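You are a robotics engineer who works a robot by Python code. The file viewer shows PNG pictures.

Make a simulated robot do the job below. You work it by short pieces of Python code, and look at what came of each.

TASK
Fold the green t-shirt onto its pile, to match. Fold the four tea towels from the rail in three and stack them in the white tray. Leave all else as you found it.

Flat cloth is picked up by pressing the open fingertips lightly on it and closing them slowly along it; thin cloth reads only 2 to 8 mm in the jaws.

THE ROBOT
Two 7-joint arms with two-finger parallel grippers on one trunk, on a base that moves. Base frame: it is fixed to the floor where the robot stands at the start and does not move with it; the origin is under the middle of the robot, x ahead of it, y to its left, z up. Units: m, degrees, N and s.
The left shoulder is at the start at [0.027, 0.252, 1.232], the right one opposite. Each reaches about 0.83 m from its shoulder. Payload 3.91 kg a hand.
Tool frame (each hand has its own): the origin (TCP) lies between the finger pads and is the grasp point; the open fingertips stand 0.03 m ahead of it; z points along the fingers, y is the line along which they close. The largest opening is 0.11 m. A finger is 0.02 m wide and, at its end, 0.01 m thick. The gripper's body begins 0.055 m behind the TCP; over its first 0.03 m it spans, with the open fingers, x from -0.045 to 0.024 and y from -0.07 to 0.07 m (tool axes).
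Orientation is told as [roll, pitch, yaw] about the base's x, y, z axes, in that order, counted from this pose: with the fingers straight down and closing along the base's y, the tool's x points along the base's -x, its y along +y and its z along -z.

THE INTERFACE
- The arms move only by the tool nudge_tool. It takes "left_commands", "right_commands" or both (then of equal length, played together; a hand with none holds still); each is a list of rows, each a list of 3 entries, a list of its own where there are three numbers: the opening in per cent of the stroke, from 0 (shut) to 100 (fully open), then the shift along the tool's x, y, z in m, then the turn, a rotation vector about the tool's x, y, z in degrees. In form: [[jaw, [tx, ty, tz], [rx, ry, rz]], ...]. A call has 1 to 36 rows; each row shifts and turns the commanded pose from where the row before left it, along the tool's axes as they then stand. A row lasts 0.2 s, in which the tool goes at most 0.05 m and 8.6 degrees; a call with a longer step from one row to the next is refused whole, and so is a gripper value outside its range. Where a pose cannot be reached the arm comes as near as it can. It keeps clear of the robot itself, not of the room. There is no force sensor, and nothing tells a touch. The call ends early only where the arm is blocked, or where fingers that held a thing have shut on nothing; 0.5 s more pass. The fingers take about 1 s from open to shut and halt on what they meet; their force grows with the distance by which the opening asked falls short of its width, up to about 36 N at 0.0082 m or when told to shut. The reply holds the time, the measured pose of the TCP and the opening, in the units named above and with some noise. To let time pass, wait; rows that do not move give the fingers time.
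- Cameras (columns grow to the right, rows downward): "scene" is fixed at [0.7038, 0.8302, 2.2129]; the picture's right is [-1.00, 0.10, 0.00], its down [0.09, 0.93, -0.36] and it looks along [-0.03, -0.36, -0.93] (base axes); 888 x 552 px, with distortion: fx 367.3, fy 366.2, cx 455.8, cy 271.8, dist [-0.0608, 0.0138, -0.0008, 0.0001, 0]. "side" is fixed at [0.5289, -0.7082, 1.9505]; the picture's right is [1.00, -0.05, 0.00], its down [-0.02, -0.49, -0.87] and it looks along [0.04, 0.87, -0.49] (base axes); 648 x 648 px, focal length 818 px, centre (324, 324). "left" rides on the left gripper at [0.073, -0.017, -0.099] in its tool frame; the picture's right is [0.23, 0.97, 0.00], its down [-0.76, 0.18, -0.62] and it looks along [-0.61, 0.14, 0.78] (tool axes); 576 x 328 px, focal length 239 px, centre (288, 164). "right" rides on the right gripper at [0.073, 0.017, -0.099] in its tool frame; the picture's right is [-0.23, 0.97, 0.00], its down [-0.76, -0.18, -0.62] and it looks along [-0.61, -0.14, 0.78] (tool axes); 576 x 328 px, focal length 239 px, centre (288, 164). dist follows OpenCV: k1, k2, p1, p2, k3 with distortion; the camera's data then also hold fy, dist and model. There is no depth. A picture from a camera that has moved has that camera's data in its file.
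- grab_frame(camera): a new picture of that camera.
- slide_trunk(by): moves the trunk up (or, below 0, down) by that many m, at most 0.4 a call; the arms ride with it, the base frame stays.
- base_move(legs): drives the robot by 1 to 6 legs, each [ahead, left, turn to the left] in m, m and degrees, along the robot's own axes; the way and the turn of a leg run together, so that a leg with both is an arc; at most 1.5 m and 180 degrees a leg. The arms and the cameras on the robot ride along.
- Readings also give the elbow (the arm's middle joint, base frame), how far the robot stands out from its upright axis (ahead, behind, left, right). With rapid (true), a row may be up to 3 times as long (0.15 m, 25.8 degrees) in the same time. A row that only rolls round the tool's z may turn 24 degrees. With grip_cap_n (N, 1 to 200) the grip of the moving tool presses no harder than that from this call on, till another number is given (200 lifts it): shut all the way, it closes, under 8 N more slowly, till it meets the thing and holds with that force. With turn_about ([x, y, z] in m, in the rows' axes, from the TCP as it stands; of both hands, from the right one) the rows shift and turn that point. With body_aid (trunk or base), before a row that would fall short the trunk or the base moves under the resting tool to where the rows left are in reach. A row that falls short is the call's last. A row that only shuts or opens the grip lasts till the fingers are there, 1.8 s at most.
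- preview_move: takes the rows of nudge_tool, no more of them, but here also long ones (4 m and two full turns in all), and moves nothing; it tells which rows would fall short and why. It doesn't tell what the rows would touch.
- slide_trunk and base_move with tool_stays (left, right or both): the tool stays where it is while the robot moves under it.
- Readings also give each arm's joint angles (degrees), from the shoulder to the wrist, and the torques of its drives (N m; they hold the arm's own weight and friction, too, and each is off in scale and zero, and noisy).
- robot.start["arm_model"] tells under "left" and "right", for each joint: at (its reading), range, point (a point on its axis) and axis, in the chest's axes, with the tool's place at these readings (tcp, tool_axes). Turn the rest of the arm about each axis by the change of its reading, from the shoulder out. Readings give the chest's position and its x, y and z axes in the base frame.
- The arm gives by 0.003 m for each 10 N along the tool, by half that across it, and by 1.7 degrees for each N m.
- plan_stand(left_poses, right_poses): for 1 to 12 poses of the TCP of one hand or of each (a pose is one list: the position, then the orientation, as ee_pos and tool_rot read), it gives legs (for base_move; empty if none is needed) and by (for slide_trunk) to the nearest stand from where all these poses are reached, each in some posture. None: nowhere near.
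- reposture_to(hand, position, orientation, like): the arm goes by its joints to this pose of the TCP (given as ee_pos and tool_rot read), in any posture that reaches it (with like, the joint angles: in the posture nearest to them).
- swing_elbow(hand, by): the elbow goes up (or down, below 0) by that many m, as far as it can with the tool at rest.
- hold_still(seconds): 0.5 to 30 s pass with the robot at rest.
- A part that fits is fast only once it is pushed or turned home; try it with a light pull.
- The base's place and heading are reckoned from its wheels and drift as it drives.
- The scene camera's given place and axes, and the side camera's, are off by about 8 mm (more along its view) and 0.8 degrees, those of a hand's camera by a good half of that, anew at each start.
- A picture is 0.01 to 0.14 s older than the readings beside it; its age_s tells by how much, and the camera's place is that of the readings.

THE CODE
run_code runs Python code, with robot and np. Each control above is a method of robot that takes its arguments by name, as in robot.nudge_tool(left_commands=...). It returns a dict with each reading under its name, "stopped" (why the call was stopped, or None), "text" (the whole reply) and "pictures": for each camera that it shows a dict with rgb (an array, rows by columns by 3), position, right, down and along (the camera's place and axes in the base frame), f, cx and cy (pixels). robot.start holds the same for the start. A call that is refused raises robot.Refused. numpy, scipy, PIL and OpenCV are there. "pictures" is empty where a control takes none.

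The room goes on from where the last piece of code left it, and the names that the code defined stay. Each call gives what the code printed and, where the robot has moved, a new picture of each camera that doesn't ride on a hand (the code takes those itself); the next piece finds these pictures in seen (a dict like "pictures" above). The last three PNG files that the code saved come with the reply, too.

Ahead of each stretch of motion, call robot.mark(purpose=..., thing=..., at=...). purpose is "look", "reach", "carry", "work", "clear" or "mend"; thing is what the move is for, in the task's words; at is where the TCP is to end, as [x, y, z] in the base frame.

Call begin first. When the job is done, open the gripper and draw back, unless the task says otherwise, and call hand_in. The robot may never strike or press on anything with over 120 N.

Request:
begin()

```text
The code runs in /workdir/runs/start0.
clock: 0.0
left_ee_pos: [0.2905, 0.2275, 1.3996]
left_tool_rot: [-0.3, 0.1, 0.3]
left_gripper_width: 0.1099
left_joint angles: [158.8, 46.0, -91.4, 103.2, -40.7, 115.1, -111.2]
left_joint torques: [11.19, -4.09, 3.13, -3.89, -0.11, 0.08, -0.01]
left_elbow: [0.1741, 0.4709, 1.4381]
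right_ee_pos: [0.2942, -0.0296, 1.4526]
right_tool_rot: [0.0, -0.1, 0.3]
right_gripper_width: 0.1099
right_joint angles: [162.0, 12.4, -91.3, 77.2, -35.0, 110.5, -105.6]
right_joint torques: [11.46, 2.85, 2.9, -4.64, 0.1, 0.02, -0.04]
right_elbow: [0.204, -0.2941, 1.512]
trunk travel left (down, up): [-0.485, 0.029]
robot x, y, heading: [0.0011, -0.0009, -0.2]
stands out: [0.34, 0.28, 0.54, 0.36]
chest position: [0.0078, 0.0001, 1.2367]
chest axes: [[0.9697, 0.0, -0.2441], [0.0, 1.0, 0.0], [0.2441, 0.0, 0.9697]]
at 0 s; pictures: scene, side
```

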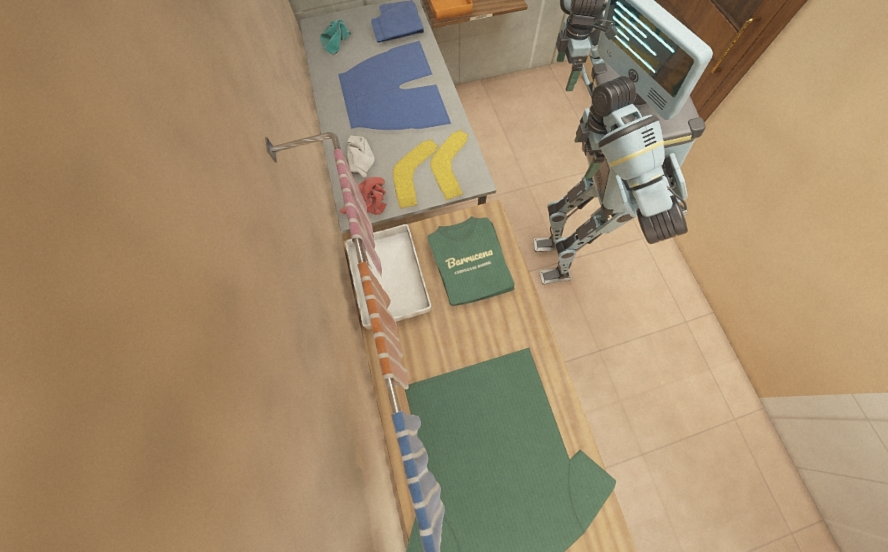

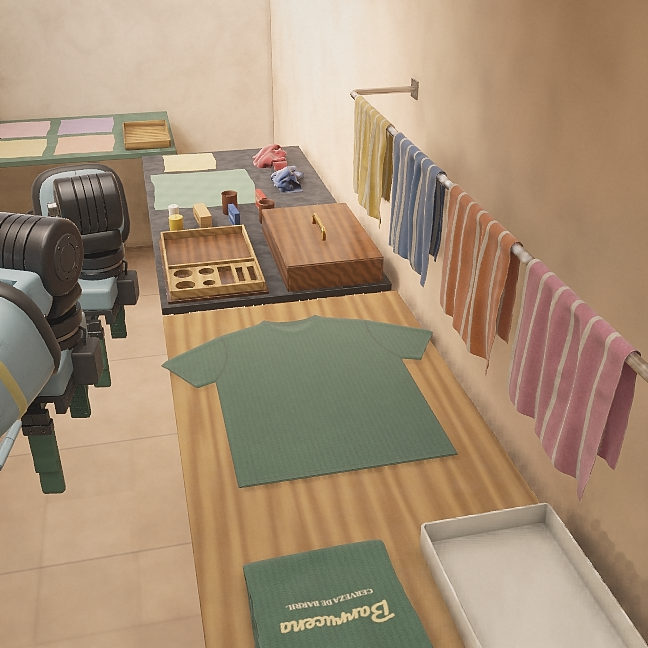

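```python
import numpy as np, cv2, json
from PIL import Image
s=robot.start
print(s.keys())
for k,v in s.items():
    if k not in('pictures',): print(k, v if k!='text' else '')
for c,p in s['pictures'].items():
    print(c,{k:(v if k!='rgb' else v.shape) for k,v in p.items()})
def save(p,name,box=None,z=2):
    im=Image.fromarray(p['rgb'] if isinstance(p,dict) else p)
    if box: im=im.crop(box)
    im=im.resize((int(im.width*z),int(im.height*z)),Image.LANCZOS); im.save(name)
save(s['pictures']['scene'],'a.png',(300,130,680,552),3)
save(s['pictures']['side'],'b.png',None,2)
```

```text
dict_keys(['stopped', 'text', 'clock', 'left_ee_pos', 'left_tool_rot', 'left_gripper_width', 'left_joint angles', 'left_joint torques', 'left_elbow', 'right_ee_pos', 'right_tool_rot', 'right_gripper_width', 'right_joint angles', 'right_joint torques', 'right_elbow', 'trunk travel left (down, up)', 'robot x, y, heading', 'stands out', 'chest position', 'chest axes', 'pictures', 'arm_model'])
stopped None
text 
clock 0.0
left_ee_pos [0.2905, 0.2275, 1.3996]
left_tool_rot [-0.3, 0.1, 0.3]
left_gripper_width 0.1099
left_joint angles [158.8, 46.0, -91.4, 103.2, -40.7, 115.1, -111.2]
left_joint torques [11.19, -4.09, 3.13, -3.89, -0.11, 0.08, -0.01]
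left_elbow [0.1741, 0.4709, 1.4381]
right_ee_pos [0.2942, -0.0296, 1.4526]
right_tool_rot [0.0, -0.1, 0.3]
right_gripper_width 0.1099
right_joint angles [162.0, 12.4, -91.3, 77.2, -35.0, 110.5, -105.6]
right_joint torques [11.46, 2.85, 2.9, -4.64, 0.1, 0.02, -0.04]
right_elbow [0.204, -0.2941, 1.512]
trunk travel left (down, up) [-0.485, 0.029]
robot x, y, heading [0.0011, -0.0009, -0.2]
stands out [0.34, 0.28, 0.54, 0.36]
chest position [0.0078, 0.0001, 1.2367]
chest axes [[0.9697, 0.0, -0.2441], [0.0, 1.0, 0.0], [0.2441, 0.0, 0.9697]]
arm_model {'left': {'at': [158.8, 46.03, -91.44, 103.22, -40.72, 115.06, -111.2], 'range': [[-66.0, 170.0], [-23.0, 147.0], [-147.0, 147.0], [2.0, 144.0], [-164.0, 164.0], [-115.0, 115.0], [-172.0, 172.0]], 'point': [[0.02, 0.182, 0.0], [0.02, 0.252, 0.0], [0.0451, 0.3239, 0.0646], [0.1121, 0.4707, 0.2353], [0.1428, 0.4043, 0.3075], [0.1885, 0.2288, 0.4111], [0.2018, 0.2285, 0.3578]], 'axis': [[0.0, -1.0, 0.0], [-0.9323, 0.0, 0.3616], [-0.2511, -0.7197, -0.6473], [0.9255, 0.0175, -0.3784], [-0.2187, 0.8403, -0.4961], [0.9032, 0.3667, 0.223], [-0.2419, 0.0058, 0.9703]], 'slides': [False, False, False, False, False, False, False], 'tcp': [0.2345, 0.2277, 0.2268], 'tool_axes': [[-0.9703, -0.0055, -0.2418], [-0.0039, 1.0, -0.0069], [0.2419, -0.0058, -0.9703]]}, 'right': {'at': [162.0, 12.44, -91.31, 77.18, -34.99, 110.47, -105.57], 'range': [[-66.0, 170.0], [-23.0, 147.0], [-147.0, 147.0], [2.0, 144.0], [-164.0, 164.0], [-115.0, 115.0], [-172.0, 172.0]], 'point': [[0.02, -0.182, 0.0], [0.02, -0.252, 0.0], [0.0501, -0.2735, 0.0927], [0.1231, -0.2944, 0.315], [0.1463, -0.2184, 0.3801], [0.1783, -0.0295, 0.4634], [0.1918, -0.0295, 0.4101]], 'axis': [[0.0, -1.0, 0.0], [0.9511, 0.0, -0.309], [0.3017, -0.2155, 0.9287], [-0.9493, 0.0223, 0.3136], [0.153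, 0.9041, 0.399], [-0.9352, 0.2629, -0.2372], [0.2456, -0.0007, -0.9694]], 'slides': [False, False, False, False, False, False, False], 'tcp': [0.225, -0.0296, 0.2792], 'tool_axes': [[-0.9693, -0.0056, -0.2456], [-0.0053, 1.0, -0.0021], [0.2456, -0.0007, -0.9694]]}}
scene {'position': array([0.7038, 0.8302, 2.2129]), 'right': array([-0.9954,  0.0961,  0.    ]), 'down': array([ 0.0896,  0.9279, -0.362 ]), 'along': array([-0.0348, -0.3603, -0.9322]), 'f': 367.3, 'cx': 455.8, 'cy': 271.8, 'fy': 366.2, 'dist': array([-0.0608,  0.0138, -0.0008,  0.0001,  0.    ]), 'model': 'radial', 'age_s': 0.028, 'rgb': (552, 888, 3)}
right {'position': array([ 0.2208, -0.0138,  1.551 ]), 'right': array([ 2.217e-01,  9.751e-01, -6.000e-04]), 'down': array([ 0.7614, -0.1727,  0.6248]), 'along': array([ 0.6092, -0.1389, -0.7807]), 'f': 238.7, 'cx': 288.0, 'cy': 164.0, 'age_s': 0.017, 'rgb': (328, 576, 3)}
left {'position': array([0.2182, 0.2101, 1.4987]), 'right': array([-0.2327,  0.9726, -0.0057]), 'down': array([0.7618, 0.1859, 0.6206]), 'along': array([ 0.6046,  0.1401, -0.7841]), 'f': 238.7, 'cx': 288.0, 'cy': 164.0, 'age_s': 0.023, 'rgb': (328, 576, 3)}
side {'position': array([ 0.5289, -0.7082,  1.9505]), 'right': array([ 0.9988, -0.0488,  0.    ]), 'down': array([-0.0239, -0.4892, -0.8718]), 'along': array([ 0.0425,  0.8708, -0.4898]), 'f': 817.7, 'cx': 324.0, 'cy': 324.0, 'age_s': 0.044, 'rgb': (648, 648, 3)}
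at 0 s; pictures: a.png, b.png
```

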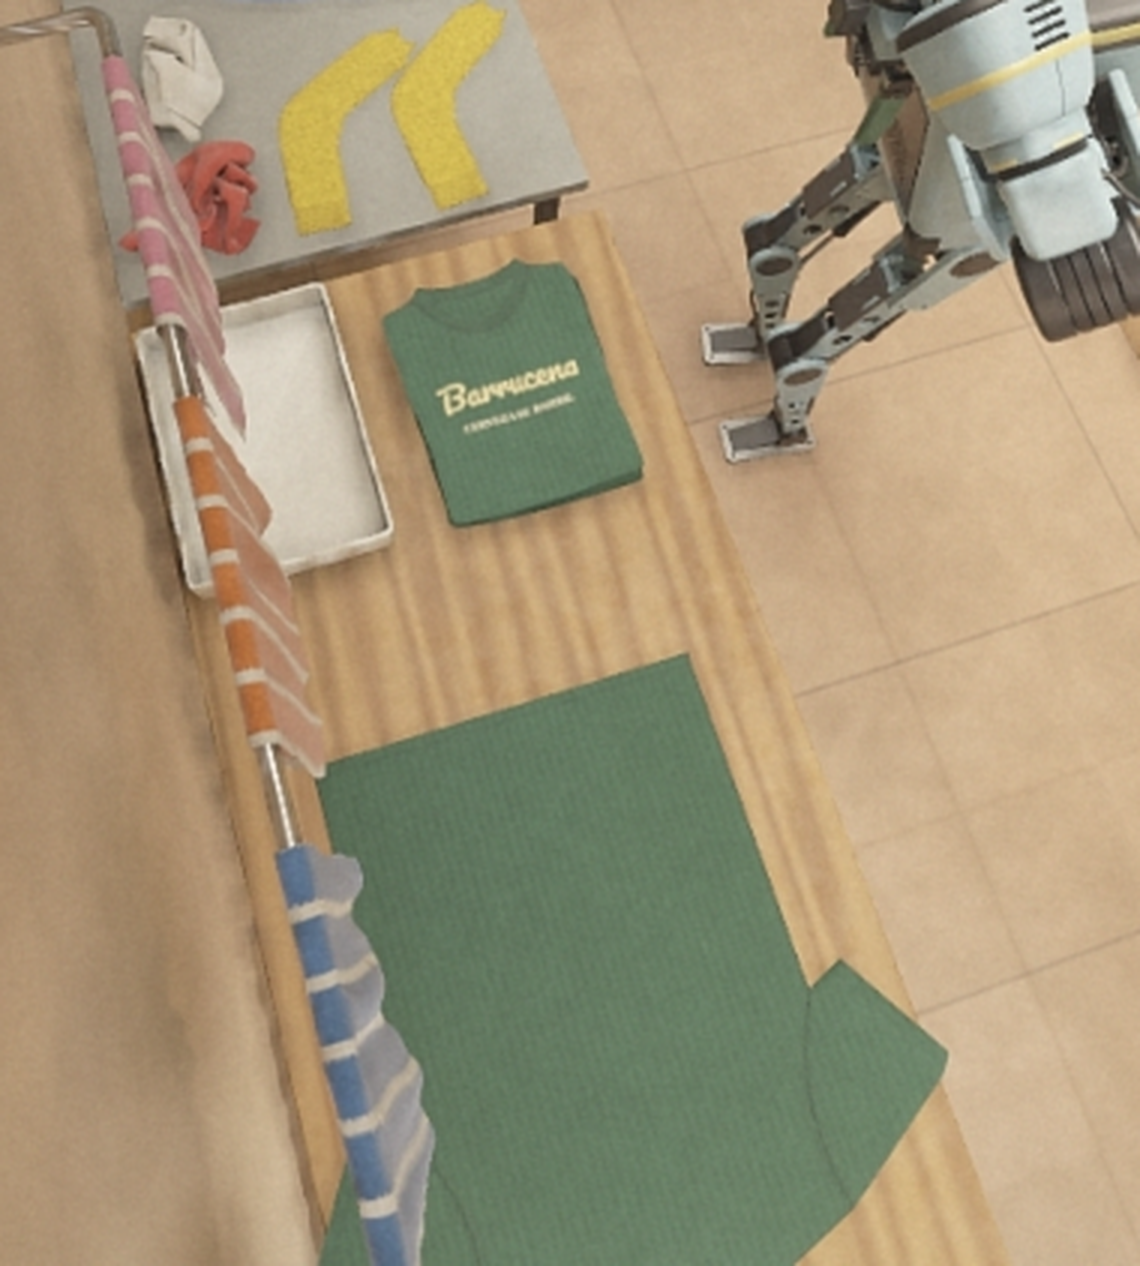

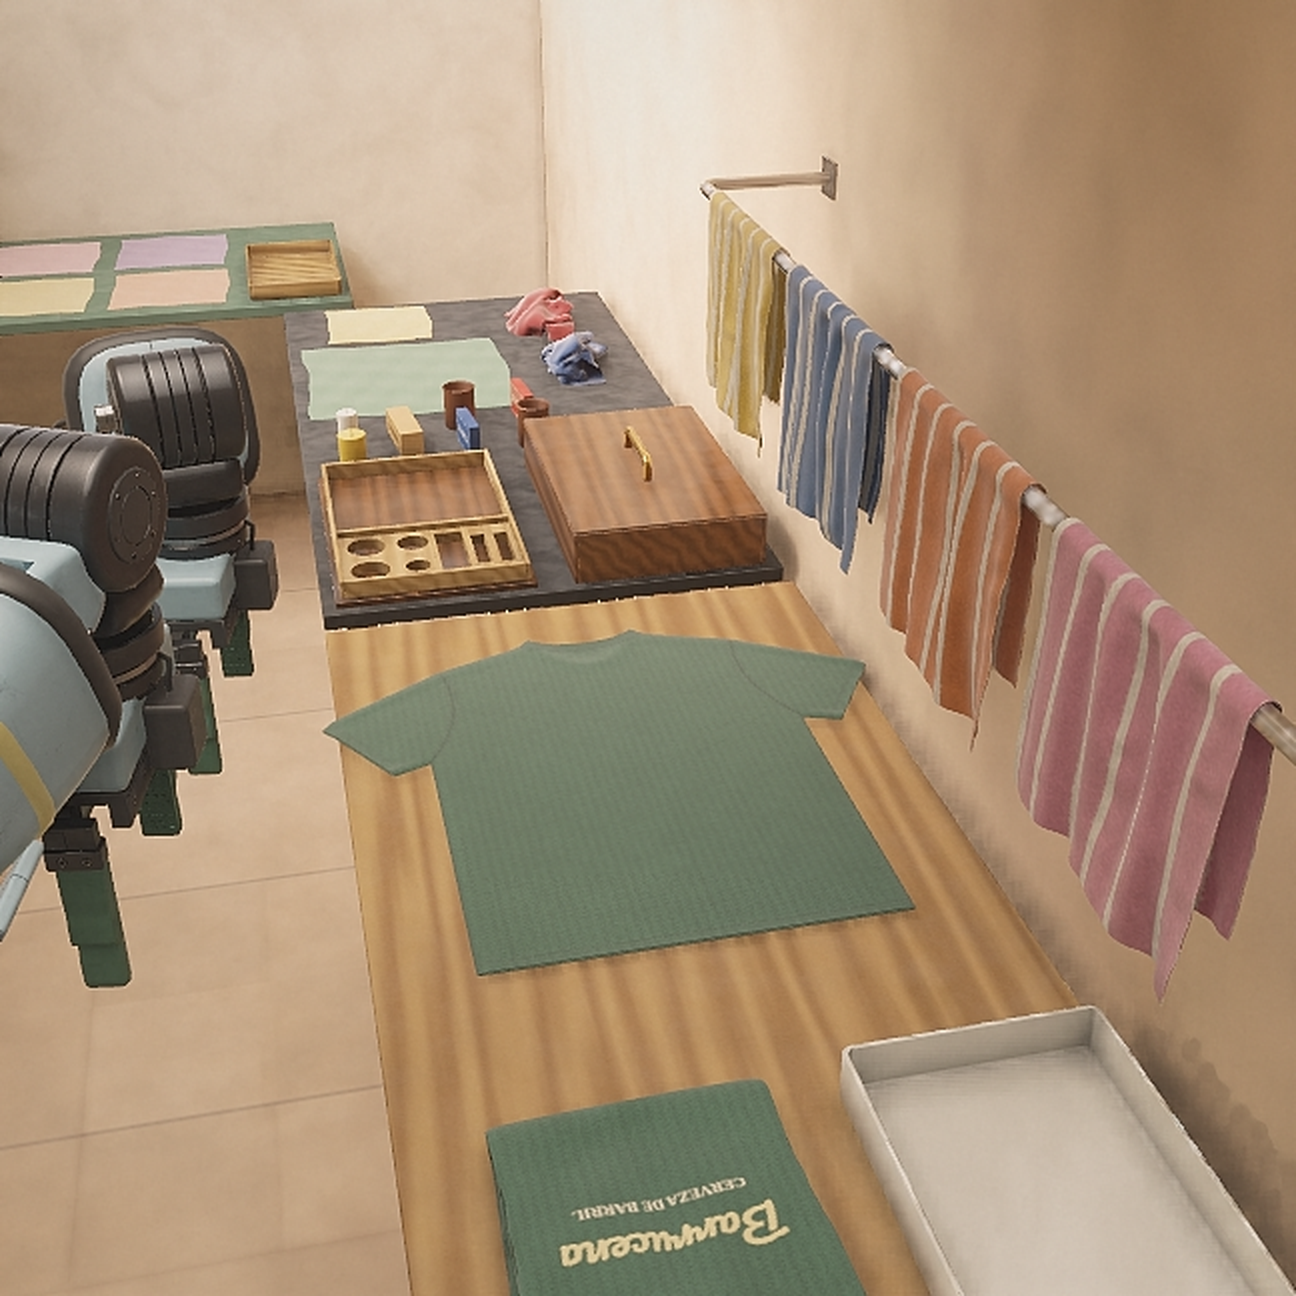

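```python
save(s['pictures']['left'],'a.png',None,2.5)
save(s['pictures']['right'],'b.png',None,2.5)
save(s['pictures']['scene'],'c.png',(400,190,540,330),8)
```

```text
at 0 s; pictures: a.png, b.png, c.png
```

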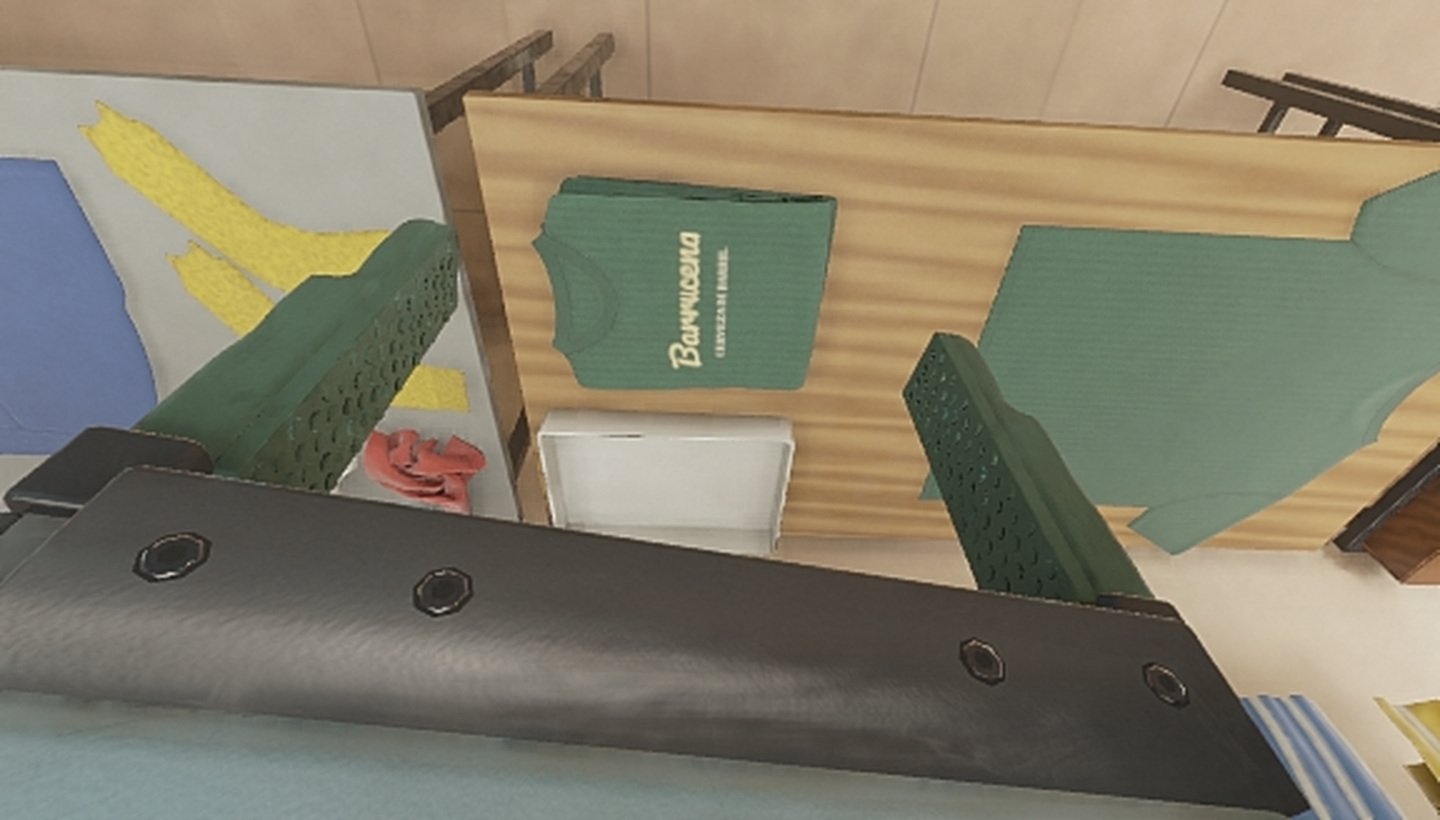

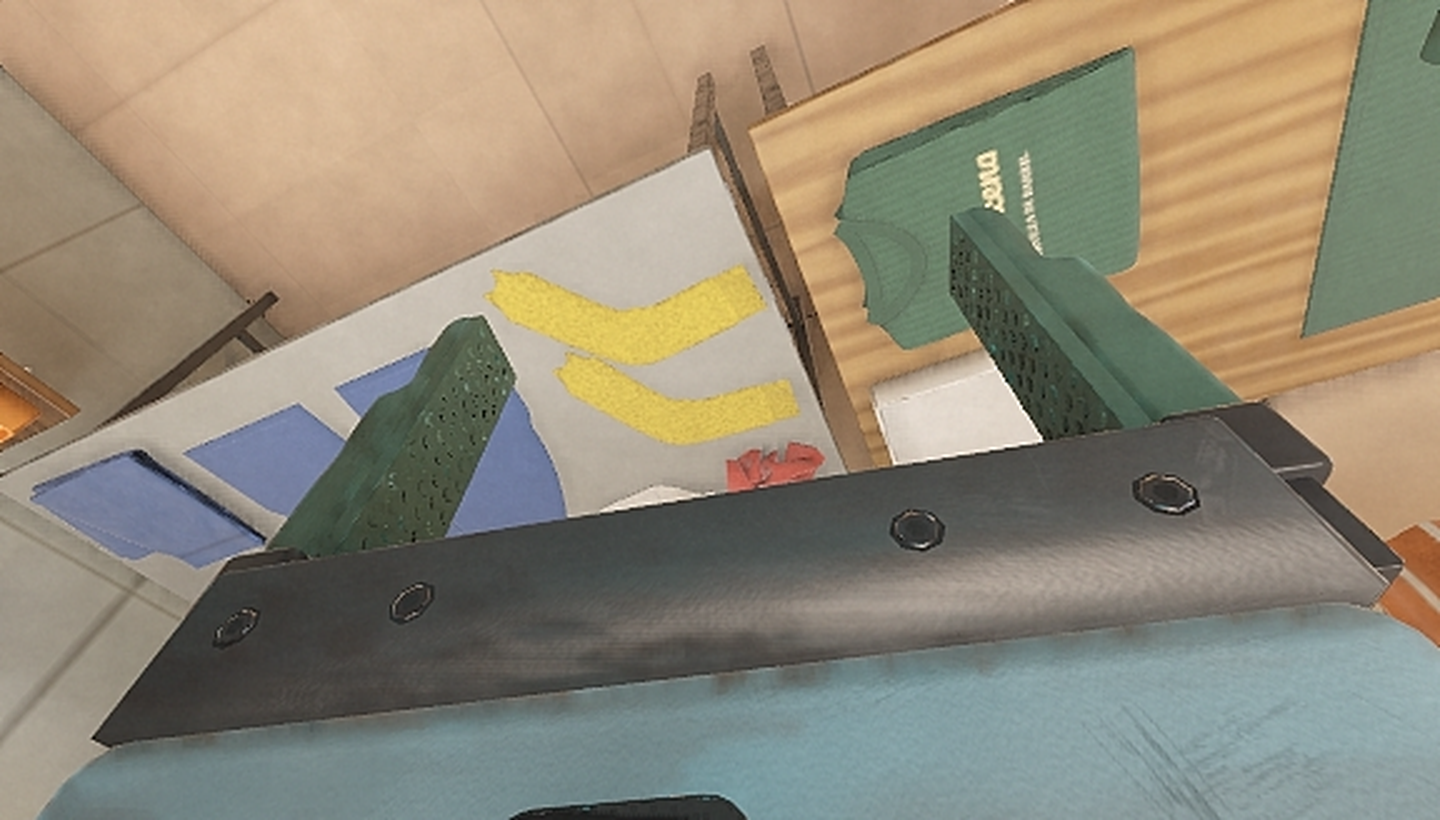

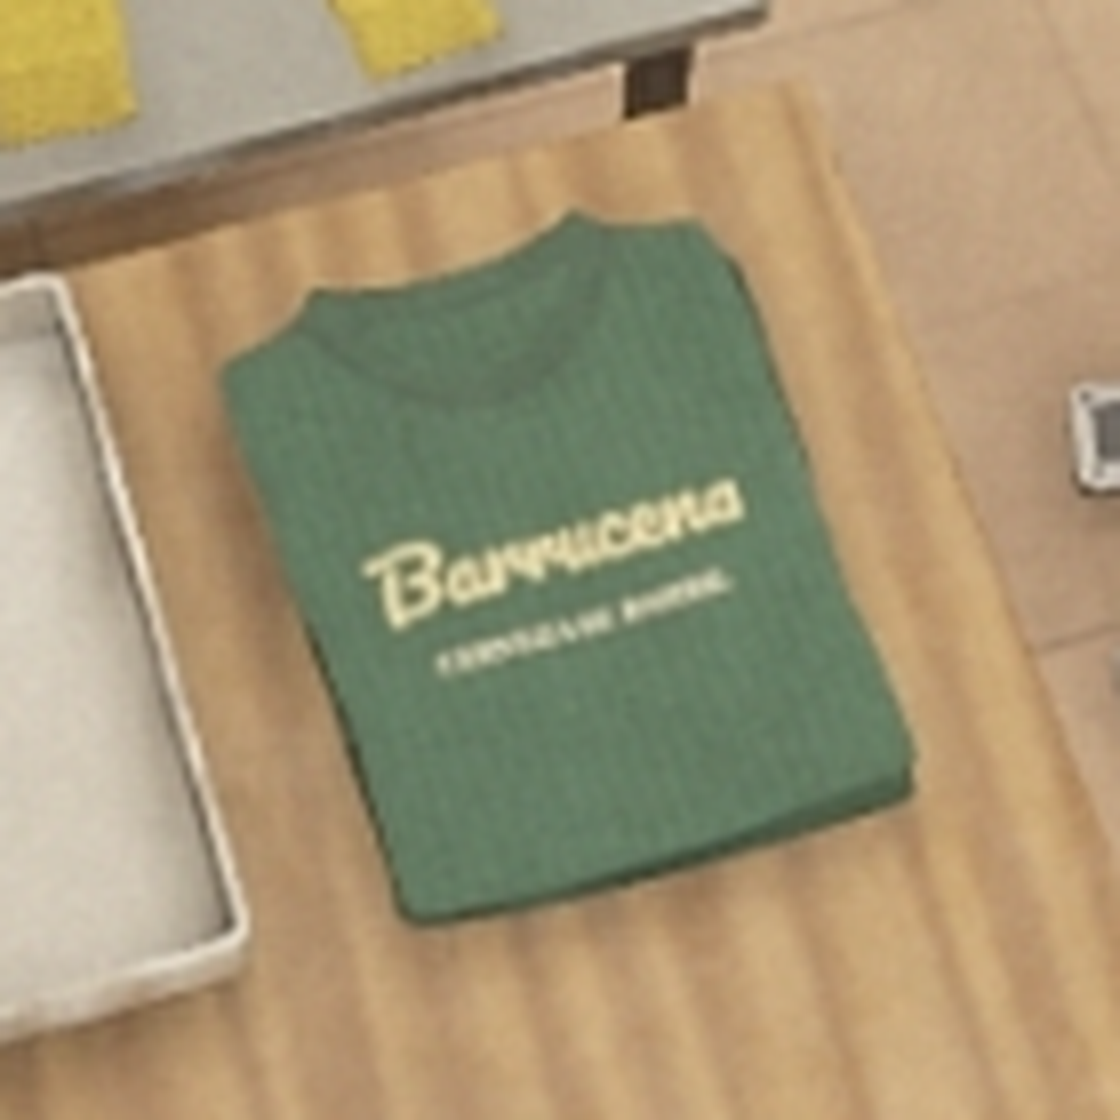

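```python
from scipy.optimize import least_squares
from scipy.spatial.transform import Rotation as Rot
def Rc(p): 
    M=np.array([p['right'],p['down'],p['along']],float).T
    u,_,vt=np.linalg.svd(M); return u@vt
def ray(p,u,v):
    K=np.array([[p['f'],0,p['cx']],[0,p.get('fy',p['f']),p['cy']],[0,0,1.]])
    d=np.array(p.get('dist',np.zeros(5)),float)
    x=cv2.undistortPoints(np.array([[[u,v]]],float),K,d)[0,0]
    r=Rc(p)@np.array([x[0],x[1],1.]); return np.array(p['position'],float), r/np.linalg.norm(r)
def proj(p,X):
    X=np.atleast_2d(np.array(X,float))
    c=(X-np.array(p['position']))@Rc(p)
    x=c[:,0]/c[:,2]; y=c[:,1]/c[:,2]
    d=p.get('dist',np.zeros(5)); r2=x*x+y*y
    k=1+d[0]*r2+d[1]*r2**2+d[4]*r2**3
    xd=x*k+2*d[2]*x*y+d[3]*(r2+2*x*x); yd=y*k+d[2]*(r2+2*y*y)+2*d[3]*x*y
    return np.stack([p['f']*xd+p['cx'],p.get('fy',p['f'])*yd+p['cy']],1)
def onz(p,u,v,z):
    o,r=ray(p,u,v); return o+r*(z-o[2])/r[2]
def tri(obs):
    A=np.zeros((3,3));b=np.zeros(3)
    for p,u,v in obs:
        o,r=ray(p,u,v); M=np.eye(3)-np.outer(r,r); A+=M; b+=M@o
    X=np.linalg.solve(A,b)
    return X,[np.round(proj(p,X)[0]-[u,v],1) for p,u,v in obs]
P0=s['pictures']
sc=lambda x,y:('scene',300+x/3-.5,130+y/3-.5)
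sc8=lambda x,y:('scene',400+x/8-.5,190+y/8-.5)
sd=lambda x,y:('side',x/2-.5,y/2-.5)
lf=lambda x,y:('left',x/2.5-.5,y/2.5-.5)
rt=lambda x,y:('right',x/2.5-.5,y/2.5-.5)
F={'hemN':[sc(688,654),sd(478,975),lf(1022,226)],
'hemF':[sd(914,909),rt(1302,338),lf(920,498)],
'slvNtip':[sc(948,1052),sd(323,732)],
'slvNlow':[sc(842,960),sd(394,775),lf(1363,203)],
'pitN':[sc(811,988),sd(432,765),lf(1352,240)],
'slvFtip':[sd(865,662),lf(1175,555)],
'slvFlow':[sd(841,718),lf(1128,524)],
'neckF':[sd(632,630),lf(1378,441)],
'tabNR':[sc8(805,75),lf(464,95),rt(749,128)],
'pileNL':[sc8(915,755),sd(487,1133),lf(836,198),rt(1133,47)],
'pileFL':[sc8(405,915),sd(765,1080),lf(803,389),rt(1137,266)],
'pileneckN':[sc8(577,208),lf(532,242),rt(834,229)],
'pileneckF':[sc8(312,290),lf(553,345),rt(868,320)],
'trayNL':[sc8(243,935),sd(845,1048),lf(793,437)],
'trayNR':[sc8(55,277),lf(540,433),rt(873,405)],
'trayFL':[sc(192,590),sd(1093,1008),lf(775,553)],
'greyNL':[sc(588,183),lf(421,91),rt(710,150)],
'pinkL':[sc(172,325),sd(1065,520)],
'orR':[sc(187,398),sd(1030,487)],
'orL':[sc(265,742),sd(908,372)],
'blR':[sc(290,848),sd(878,347)],
'pinkR':[sc(113,57),sd(1268,702)],
}
for k,o in F.items():
    X,e=tri([(P0[c],u,v) for c,u,v in o]); print(k,np.round(X,3),e)
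```

```text
hemN [0.405 0.623 0.806] [array([-0.4, -0. ]), array([-4.5,  3.5]), array([0.8, 3.6])]
hemF [0.891 0.737 0.776] [array([-3.7,  6.4]), array([-1. ,  2.1]), array([2.5, 2.2])]
slvNtip [0.189 1.106 0.82 ] [array([-1.8,  0. ]), array([-2.2, -0.7])]
slvNlow [0.285 0.997 0.808] [array([-1.2, -0.3]), array([-3.8,  4.3]), array([3.2, 3.6])]
pitN [0.327 1.024 0.805] [array([-1.4,  0. ]), array([-4.9,  3.8]), array([1.7, 3.9])]
slvFtip [0.931 1.291 0.774] [array([-1.3,  6.7]), array([3.1, 3.6])]
slvFlow [0.873 1.141 0.776] [array([-1.8,  6.7]), array([2.7, 3.7])]
neckF [0.604 1.422 0.765] [array([-1.3,  6. ]), array([4. , 3.7])]
tabNR [ 0.409 -0.029  0.807] [array([3. , 2.4]), array([-1.6,  1. ]), array([-1.8,  4.2])]
pileNL [0.419 0.38  0.831] [array([2.3, 2.2]), array([-8.3,  2.6]), array([-2.2,  3.3]), array([-1.8,  6.2])]
pileFL [0.682 0.435 0.826] [array([1.4, 2. ]), array([-6.6,  4.3]), array([-0.1,  2.6]), array([-1.9,  3.6])]
pileneckN [0.547 0.052 0.821] [array([3. , 2.5]), array([-0.8,  0.5]), array([-2.2,  4.1])]
pileneckF [0.694 0.084 0.813] [array([2.9, 2.7]), array([-0.5,  0.8]), array([-2.4,  3.3])]
trayNL [0.762 0.442 0.85 ] [array([1.1, 1.4]), array([-4.8,  6.6]), array([-0.5,  4.8])]
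trayNR [0.83  0.078 0.839] [array([2.6, 3. ]), array([-0.8,  0.1]), array([-1.8,  3.3])]
trayFL [1.02  0.494 0.846] [array([0.7, 1.1]), array([-2.4,  5. ]), array([-0.1,  2.9])]
greyNL [ 0.422 -0.08   0.796] [array([2.8, 2.8]), array([-2.4,  2.1]), array([-1.9,  2.9])]
pinkL [0.903 0.415 1.423] [array([0., 0.]), array([ 0., -0.])]
orR [0.891 0.479 1.423] [array([-0.2, -0. ]), array([-0.3,  0.1])]
orL [0.841 0.746 1.424] [array([-1.3, -0.1]), array([-1.5,  0.2])]
blR [0.826 0.818 1.424] [array([-0.9, -0.1]), array([-1. ,  0.1])]
pinkR [0.956 0.141 1.425] [array([0.4, 0.1]), array([ 0.9, -0.3])]
at 0 s; pictures: none, as the robot has not moved
```

```python
cams=['scene','side','left','right']
def adj(p,v):
    q=dict(p); M=Rc(p); 
    M2=M@Rot.from_rotvec(np.radians(v[3:6])).as_matrix()
    q['position']=np.array(p['position'])+M@v[:3]
    q['right'],q['down'],q['along']=M2.T; return q
names=list(F)
X0={k:tri([(P0[c],u,v) for c,u,v in F[k]])[0] for k in names}
flat=['hemN','hemF','slvNtip','slvNlow','pitN','slvFtip','slvFlow','neckF']
railp=['pinkL','orR','orL','blR','pinkR']
def unpack(x):
    cv={c:x[6*i:6*i+6] for i,c in enumerate(cams)}
    X={k:x[24+3*i:27+3*i] for i,k in enumerate(names)}
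    return cv,X,x[-2],x[-1]
def res(x):
    cv,X,zt,zr=unpack(x); Q={c:adj(P0[c],cv[c]) for c in cams}; r=[]
    for k in names:
        for c,u,v in F[k]:
            w=1/0.7 if k in flat+['tabNR'] else 1/1.8
            r+=list((proj(Q[c],X[k])[0]-[u,v])*w)
    for k in flat: r.append((X[k][2]-zt-0.004)/0.002)
    r.append((X['tabNR'][2]-zt)/0.002)
    for k in railp: r.append((X[k][2]-zr)/0.003)
    for c in cams:
        sp,sr=(0.007,0.6) if c in('scene','side') else (0.004,0.4)
        r+=list(cv[c][:3]/np.array([sp,sp,sp*1.5]))+list(cv[c][3:]/sr)
    return np.array(r)
x0=np.r_[np.zeros(24),np.concatenate([X0[k] for k in names]),0.79,1.42]
o=least_squares(res,x0,loss='soft_l1')
cv,X,zt,zr=unpack(o.x)
print(zt,zr,o.cost)
for c in cams: print(c,np.round(cv[c],4))
Q={c:adj(P0[c],cv[c]) for c in cams}
for k in names: print(k,np.round(X[k],3),[np.round(proj(Q[c],X[k])[0]-[u,v],1).tolist() for c,u,v in F[k]])
C=np.linalg.inv(o.jac.T@o.jac); print('sd zt',np.sqrt(C[-2,-2]))
```

```text
0.7784242490215013 1.4069576116305527 11.155153286509856
scene [ 0.002   0.0038  0.0051 -0.7301  0.0302  0.5691]
side [ 0.0013  0.0029  0.0008 -0.3515 -0.2969  0.2157]
left [ 0.0013 -0.0005 -0.0033 -0.4081  0.3276  0.3216]
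right [-0.001   0.0026  0.0006 -0.4403 -0.1414  0.0031]
hemN [0.404 0.642 0.782] [[-0.3, -0.4], [0.2, 0.1], [0.7, -0.2]]
hemF [0.888 0.729 0.782] [[-0.1, -0.2], [0.0, -0.0], [-0.4, 0.2]]
slvNtip [0.177 1.138 0.782] [[0.2, -0.1], [0.1, -0.1]]
slvNlow [0.282 1.025 0.784] [[-0.1, 0.1], [0.7, 0.6], [0.4, -0.6]]
pitN [0.325 1.051 0.783] [[-0.2, 0.3], [-0.5, -0.4], [-0.8, -0.2]]
slvFtip [0.921 1.278 0.782] [[0.0, 0.2], [0.2, 0.2]]
slvFlow [0.865 1.132 0.782] [[-0.1, 0.2], [0.1, 0.5]]
neckF [0.594 1.394 0.782] [[-0.4, -0.2], [-0.3, 0.3]]
tabNR [ 0.414 -0.027  0.779] [[0.1, -0.1], [0.2, -0.1], [-0.2, 0.1]]
pileNL [0.422 0.395 0.805] [[0.7, 1.6], [-1.0, 0.3], [-1.5, 0.8], [0.6, 0.7]]
pileFL [0.688 0.445 0.81 ] [[-0.2, 0.1], [-0.0, -0.2], [-0.4, 0.0], [-0.1, -0.4]]
pileneckN [0.554 0.057 0.803] [[0.2, -0.1], [0.3, -0.5], [-0.1, 0.7]]
pileneckF [0.702 0.09  0.8  ] [[0.2, -0.0], [0.3, -0.1], [-0.2, 0.4]]
trayNL [0.765 0.454 0.836] [[0.3, 0.2], [-0.2, 0.5], [0.3, 1.7]]
trayNR [0.837 0.085 0.831] [[-0.1, 0.0], [-0.2, -0.7], [0.4, 0.6]]
trayFL [1.022 0.503 0.833] [[0.7, -0.3], [0.7, -0.4], [0.2, -1.0]]
greyNL [ 0.427 -0.079  0.767] [[-0.1, 0.3], [-0.4, 1.0], [-0.1, -1.3]]
pinkL [0.901 0.422 1.407] [[0.3, 0.1], [0.2, -0.0]]
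orR [0.89  0.486 1.407] [[0.3, -0.1], [0.2, -0.2]]
orL [0.841 0.756 1.407] [[0.1, -0.0], [0.1, -0.1]]
blR [0.826 0.829 1.407] [[0.8, -0.0], [0.7, -0.3]]
pinkR [0.955 0.147 1.408] [[-0.6, 0.2], [-0.3, 0.4]]
sd zt 0.00985603584616377
at 0 s; pictures: none, as the robot has not moved
```

```python
CV=cv; ZT=0.778
d=X['orL']-X['pinkR']; print(np.degrees(np.arctan2(-d[0],d[1])))
d=X['hemF']-X['hemN']; print(np.degrees(np.arctan2(d[1],d[0])))
TH=np.radians(10.6)
RT=np.array([[np.cos(TH),-np.sin(TH),0],[np.sin(TH),np.cos(TH),0],[0,0,1]])
T2B=lambda p:np.asarray(p,float)@RT.T
B2T=lambda p:np.asarray(p,float)@RT
def cam(name,p): return adj(p,CV[name])
def ortho(p,z,u0,u1,v0,v1,ppm=800,grid=0.1):
    # picture: up = +u (away from the robot), left = +v
    W=int((v1-v0)*ppm);H=int((u1-u0)*ppm)
    vv,uu=np.meshgrid(v1-(np.arange(W)+.5)/ppm,u1-(np.arange(H)+.5)/ppm)
    Pw=T2B(np.stack([uu.ravel(),vv.ravel(),np.full(uu.size,z)],1))
    px=proj(p,Pw).reshape(H,W,2).astype(np.float32)
    beh=((Pw-p['position'])@Rc(p)[:,2]).reshape(H,W)<0.01
    px[beh]=-10
    im=cv2.remap(p['rgb'],px[...,0],px[...,1],cv2.INTER_CUBIC)
    im=np.ascontiguousarray(im)
    if grid:
        ov=im.copy()
        for u in np.arange(np.ceil(u0/grid-1e-6)*grid,u1,grid):
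            y=int((u1-u)*ppm); cv2.line(ov,(0,y),(W,y),(255,255,255),1)
        for v in np.arange(np.ceil(v0/grid-1e-6)*grid,v1,grid):
            x=int((v1-v)*ppm); cv2.line(ov,(x,0),(x,H),(255,255,255),1)
        im=cv2.addWeighted(im,.7,ov,.3,0)
        for u in np.arange(np.ceil(u0/grid-1e-6)*grid,u1,grid):
            y=int((u1-u)*ppm); cv2.putText(im,'%.2f'%u,(2,y-2),0,.42,(255,255,0),1,cv2.LINE_AA)
        for v in np.arange(np.ceil(v0/grid-1e-6)*grid,v1,grid):
            x=int((v1-v)*ppm); cv2.putText(im,'%.2f'%v,(x+2,12),0,.42,(255,255,0),1,cv2.LINE_AA)
    return im
for k in names: print(k,np.round(B2T(X[k]),3))
Image.fromarray(ortho(Q['scene'],0.782,0.3,1.25,-0.2,1.5)).save('a.png')
Image.fromarray(ortho(Q['side'],0.782,0.3,1.25,-0.2,1.5)).save('b.png')
Image.fromarray(ortho(Q['left'],0.782,0.3,1.25,-0.2,1.5)).save('c.png')
```

```text
10.654672018892413
10.210474432795863
hemN [0.515 0.557 0.782]
hemF [1.007 0.553 0.782]
slvNtip [0.383 1.086 0.782]
slvNlow [0.466 0.955 0.784]
pitN [0.513 0.973 0.783]
slvFtip [1.141 1.087 0.782]
slvFlow [1.059 0.954 0.782]
neckF [0.841 1.26  0.782]
tabNR [ 0.402 -0.103  0.779]
pileNL [0.487 0.31  0.805]
pileFL [0.758 0.311 0.81 ]
pileneckN [ 0.555 -0.046  0.803]
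pileneckF [ 0.706 -0.04   0.8  ]
trayNL [0.836 0.306 0.836]
trayNR [ 0.838 -0.071  0.831]
trayFL [1.097 0.307 0.833]
greyNL [ 0.406 -0.156  0.767]
pinkL [0.963 0.249 1.407]
orR [0.964 0.314 1.407]
orL [0.965 0.588 1.407]
blR [0.964 0.663 1.407]
pinkR [ 0.966 -0.031  1.408]
at 0 s; pictures: a.png, b.png, c.png
```

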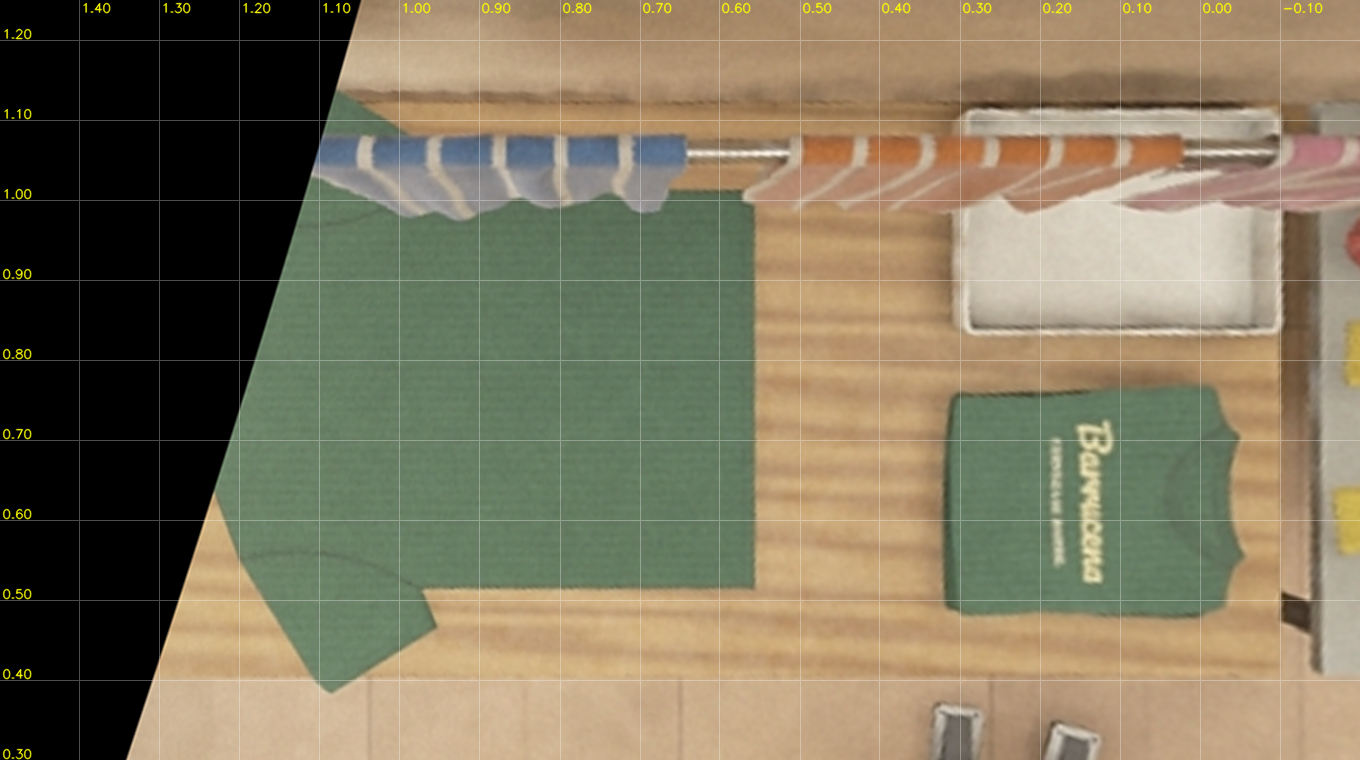

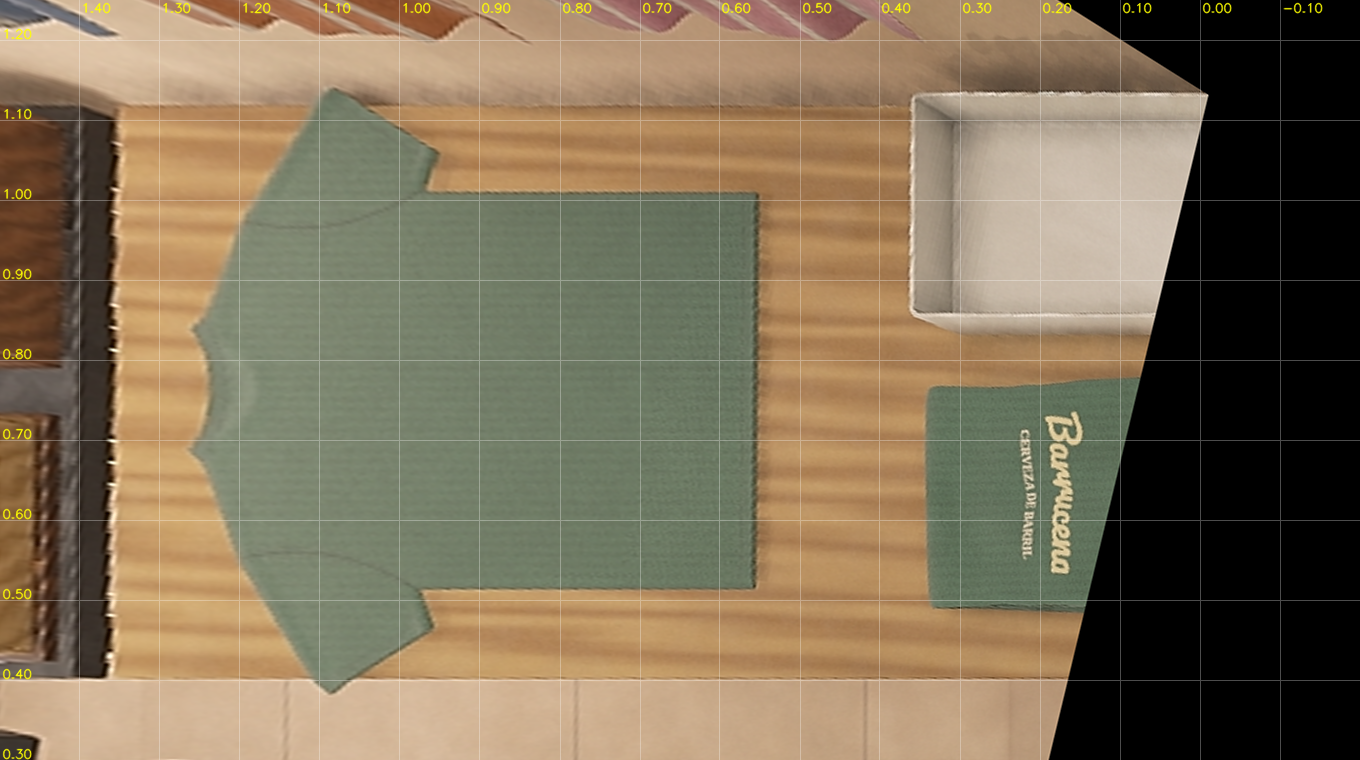

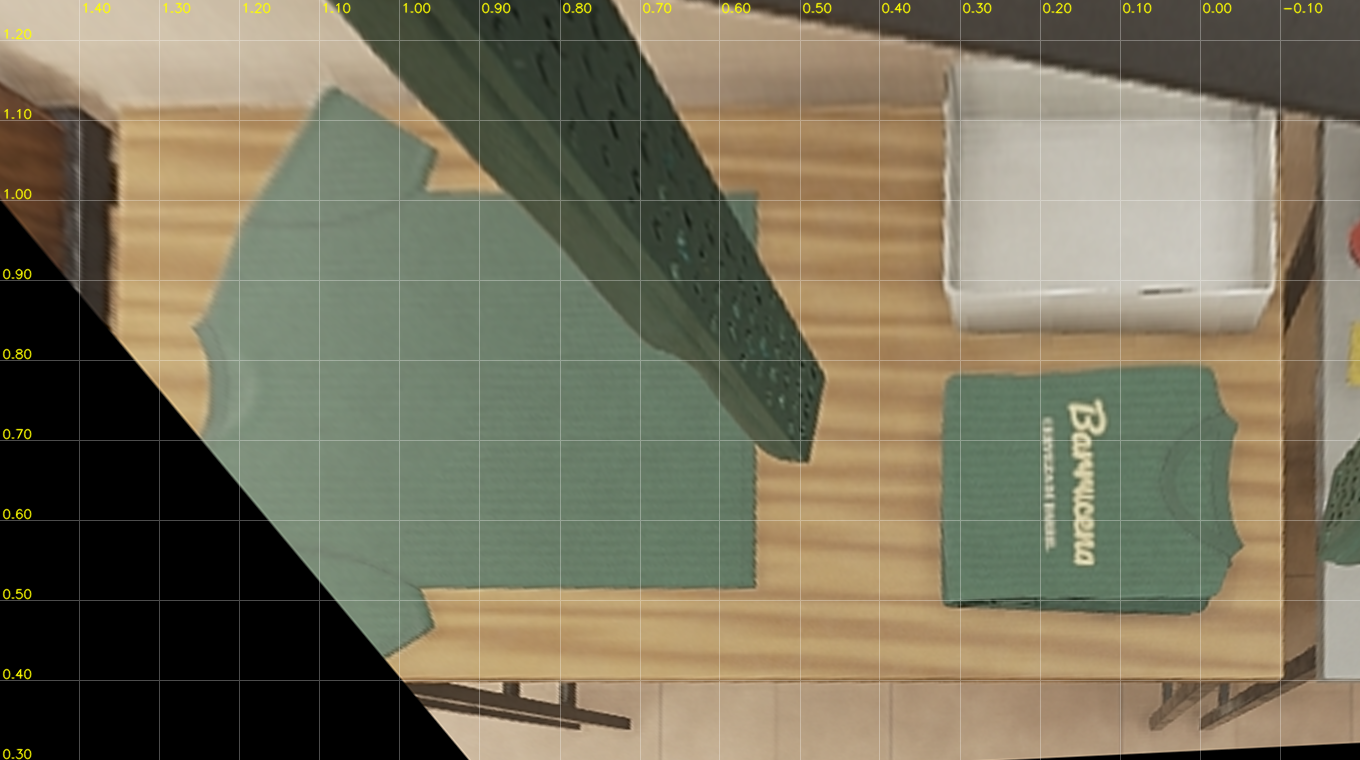

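```python
save(P0['side'],'a.png',(330,70,648,520),3)
save(P0['scene'],'b.png',(500,0,740,300),4)
def pose_rot(Rm):
    R0=np.diag([-1.,1,-1]); return Rot.from_matrix(Rm@R0.T).as_euler('xyz',degrees=True)
def rot_pose(e):
    return Rot.from_euler('xyz',e,degrees=True).as_matrix()@np.diag([-1.,1,-1])
def ori(pitch=0,spin=0,roll=0):
    # table axes: spin about the fingers, then tilt: pitch>0 fingers point to +u, roll>0 fingers point to +v
    return RT@Rot.from_euler('x',roll,degrees=True).as_matrix()@Rot.from_euler('y',-pitch,degrees=True).as_matrix()@Rot.from_euler('z',spin,degrees=True).as_matrix()@np.diag([-1.,1,-1])
def P6(p,Rm): return list(map(float,np.r_[T2B(p),pose_rot(Rm)]))
for pit in (0,20,40,55):
    r=robot.plan_stand(left_poses=[P6([1.09,1.06,0.805],ori(pit))],right_poses=[P6([0.99,0.58,0.805],ori(pit))])
    print(pit,{k:v for k,v in r.items() if k!='pictures'})
# towel corners, on planes
for n,(x,y) in dict(pinkFR=(1160,1000),pinkFL=(1018,785),pinkBR=(1228,938),orFR=(972,750),orFL=(882,600),orBR=(1015,686),blFR=(847,573),blFL=(780,490),blBR=(870,523),yFR=(759,455),yFL=(708,378),yBR=(778,402),brk=(830,177),railend=(706,187),yL=(716,193),yR=(775,250),blL=(795,265)).items():
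    o_,r_=ray(Q['side'],x/2-.5,y/2-.5); o_=B2T(o_); r_=B2T(r_)
    print(n,[np.round(o_+r_*(u-o_[0])/r_[0],3).tolist() for u in (0.93,0.95,0.965,0.98,1.0)])
```

```text
0 {'stopped': None, 'text': 'legs: None\nby: None', 'legs': None, 'by': None}
20 {'stopped': None, 'text': 'legs: [[0.225, 0.75, 0.0]]\nby: -0.1', 'legs': [[0.225, 0.75, 0.0]], 'by': -0.1}
40 {'stopped': None, 'text': 'legs: [[0.15, 0.975, 0.0]]\nby: -0.2', 'legs': [[0.15, 0.975, 0.0]], 'by': -0.2}
55 {'stopped': None, 'text': 'legs: [[0.225, 0.75, 0.0]]\nby: -0.1', 'legs': [[0.225, 0.75, 0.0]], 'by': -0.1}
pinkFR [[0.93, -0.032, 1.172], [0.95, -0.004, 1.143], [0.965, 0.018, 1.121], [0.98, 0.039, 1.1], [1.0, 0.067, 1.071]]
pinkFL [[0.93, 0.208, 1.192], [0.95, 0.245, 1.164], [0.965, 0.273, 1.143], [0.98, 0.301, 1.122], [1.0, 0.338, 1.094]]
pinkBR [[0.93, -0.089, 1.273], [0.95, -0.063, 1.248], [0.965, -0.043, 1.229], [0.98, -0.023, 1.21], [1.0, 0.003, 1.185]]
orFR [[0.93, 0.297, 1.17], [0.95, 0.337, 1.141], [0.965, 0.368, 1.119], [0.98, 0.398, 1.097], [1.0, 0.439, 1.069]]
orFL [[0.93, 0.525, 1.199], [0.95, 0.574, 1.171], [0.965, 0.611, 1.15], [0.98, 0.647, 1.129], [1.0, 0.696, 1.102]]
orBR [[0.93, 0.234, 1.271], [0.95, 0.272, 1.246], [0.965, 0.3, 1.227], [0.98, 0.329, 1.208], [1.0, 0.367, 1.183]]
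blFR [[0.93, 0.625, 1.179], [0.95, 0.677, 1.151], [0.965, 0.717, 1.129], [0.98, 0.756, 1.108], [1.0, 0.809, 1.079]]
blFL [[0.93, 0.857, 1.172], [0.95, 0.918, 1.143], [0.965, 0.964, 1.121], [0.98, 1.01, 1.1], [1.0, 1.071, 1.071]]
blBR [[0.93, 0.57, 1.261], [0.95, 0.621, 1.235], [0.965, 0.659, 1.216], [0.98, 0.697, 1.197], [1.0, 0.747, 1.172]]
yFR [[0.93, 0.942, 1.18], [0.95, 1.007, 1.152], [0.965, 1.055, 1.13], [0.98, 1.103, 1.109], [1.0, 1.168, 1.08]]
yFL [[0.93, 1.178, 1.193], [0.95, 1.251, 1.165], [0.965, 1.306, 1.144], [0.98, 1.361, 1.123], [1.0, 1.434, 1.095]]
yBR [[0.93, 0.876, 1.272], [0.95, 0.938, 1.247], [0.965, 0.984, 1.228], [0.98, 1.031, 1.209], [1.0, 1.093, 1.184]]
brk [[0.93, 0.736, 1.557], [0.95, 0.793, 1.542], [0.965, 0.836, 1.531], [0.98, 0.878, 1.521], [1.0, 0.935, 1.506]]
railend [[0.93, 1.199, 1.436], [0.95, 1.273, 1.417], [0.965, 1.328, 1.403], [0.98, 1.383, 1.389], [1.0, 1.457, 1.37]]
yL [[0.93, 1.151, 1.44], [0.95, 1.224, 1.422], [0.965, 1.278, 1.407], [0.98, 1.332, 1.393], [1.0, 1.404, 1.375]]
yR [[0.93, 0.906, 1.438], [0.95, 0.969, 1.419], [0.965, 1.016, 1.405], [0.98, 1.063, 1.391], [1.0, 1.126, 1.372]]
blL [[0.93, 0.834, 1.442], [0.95, 0.894, 1.423], [0.965, 0.94, 1.409], [0.98, 0.985, 1.395], [1.0, 1.045, 1.376]]
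at 0 s; pictures: scene, side, a.png, b.png
```

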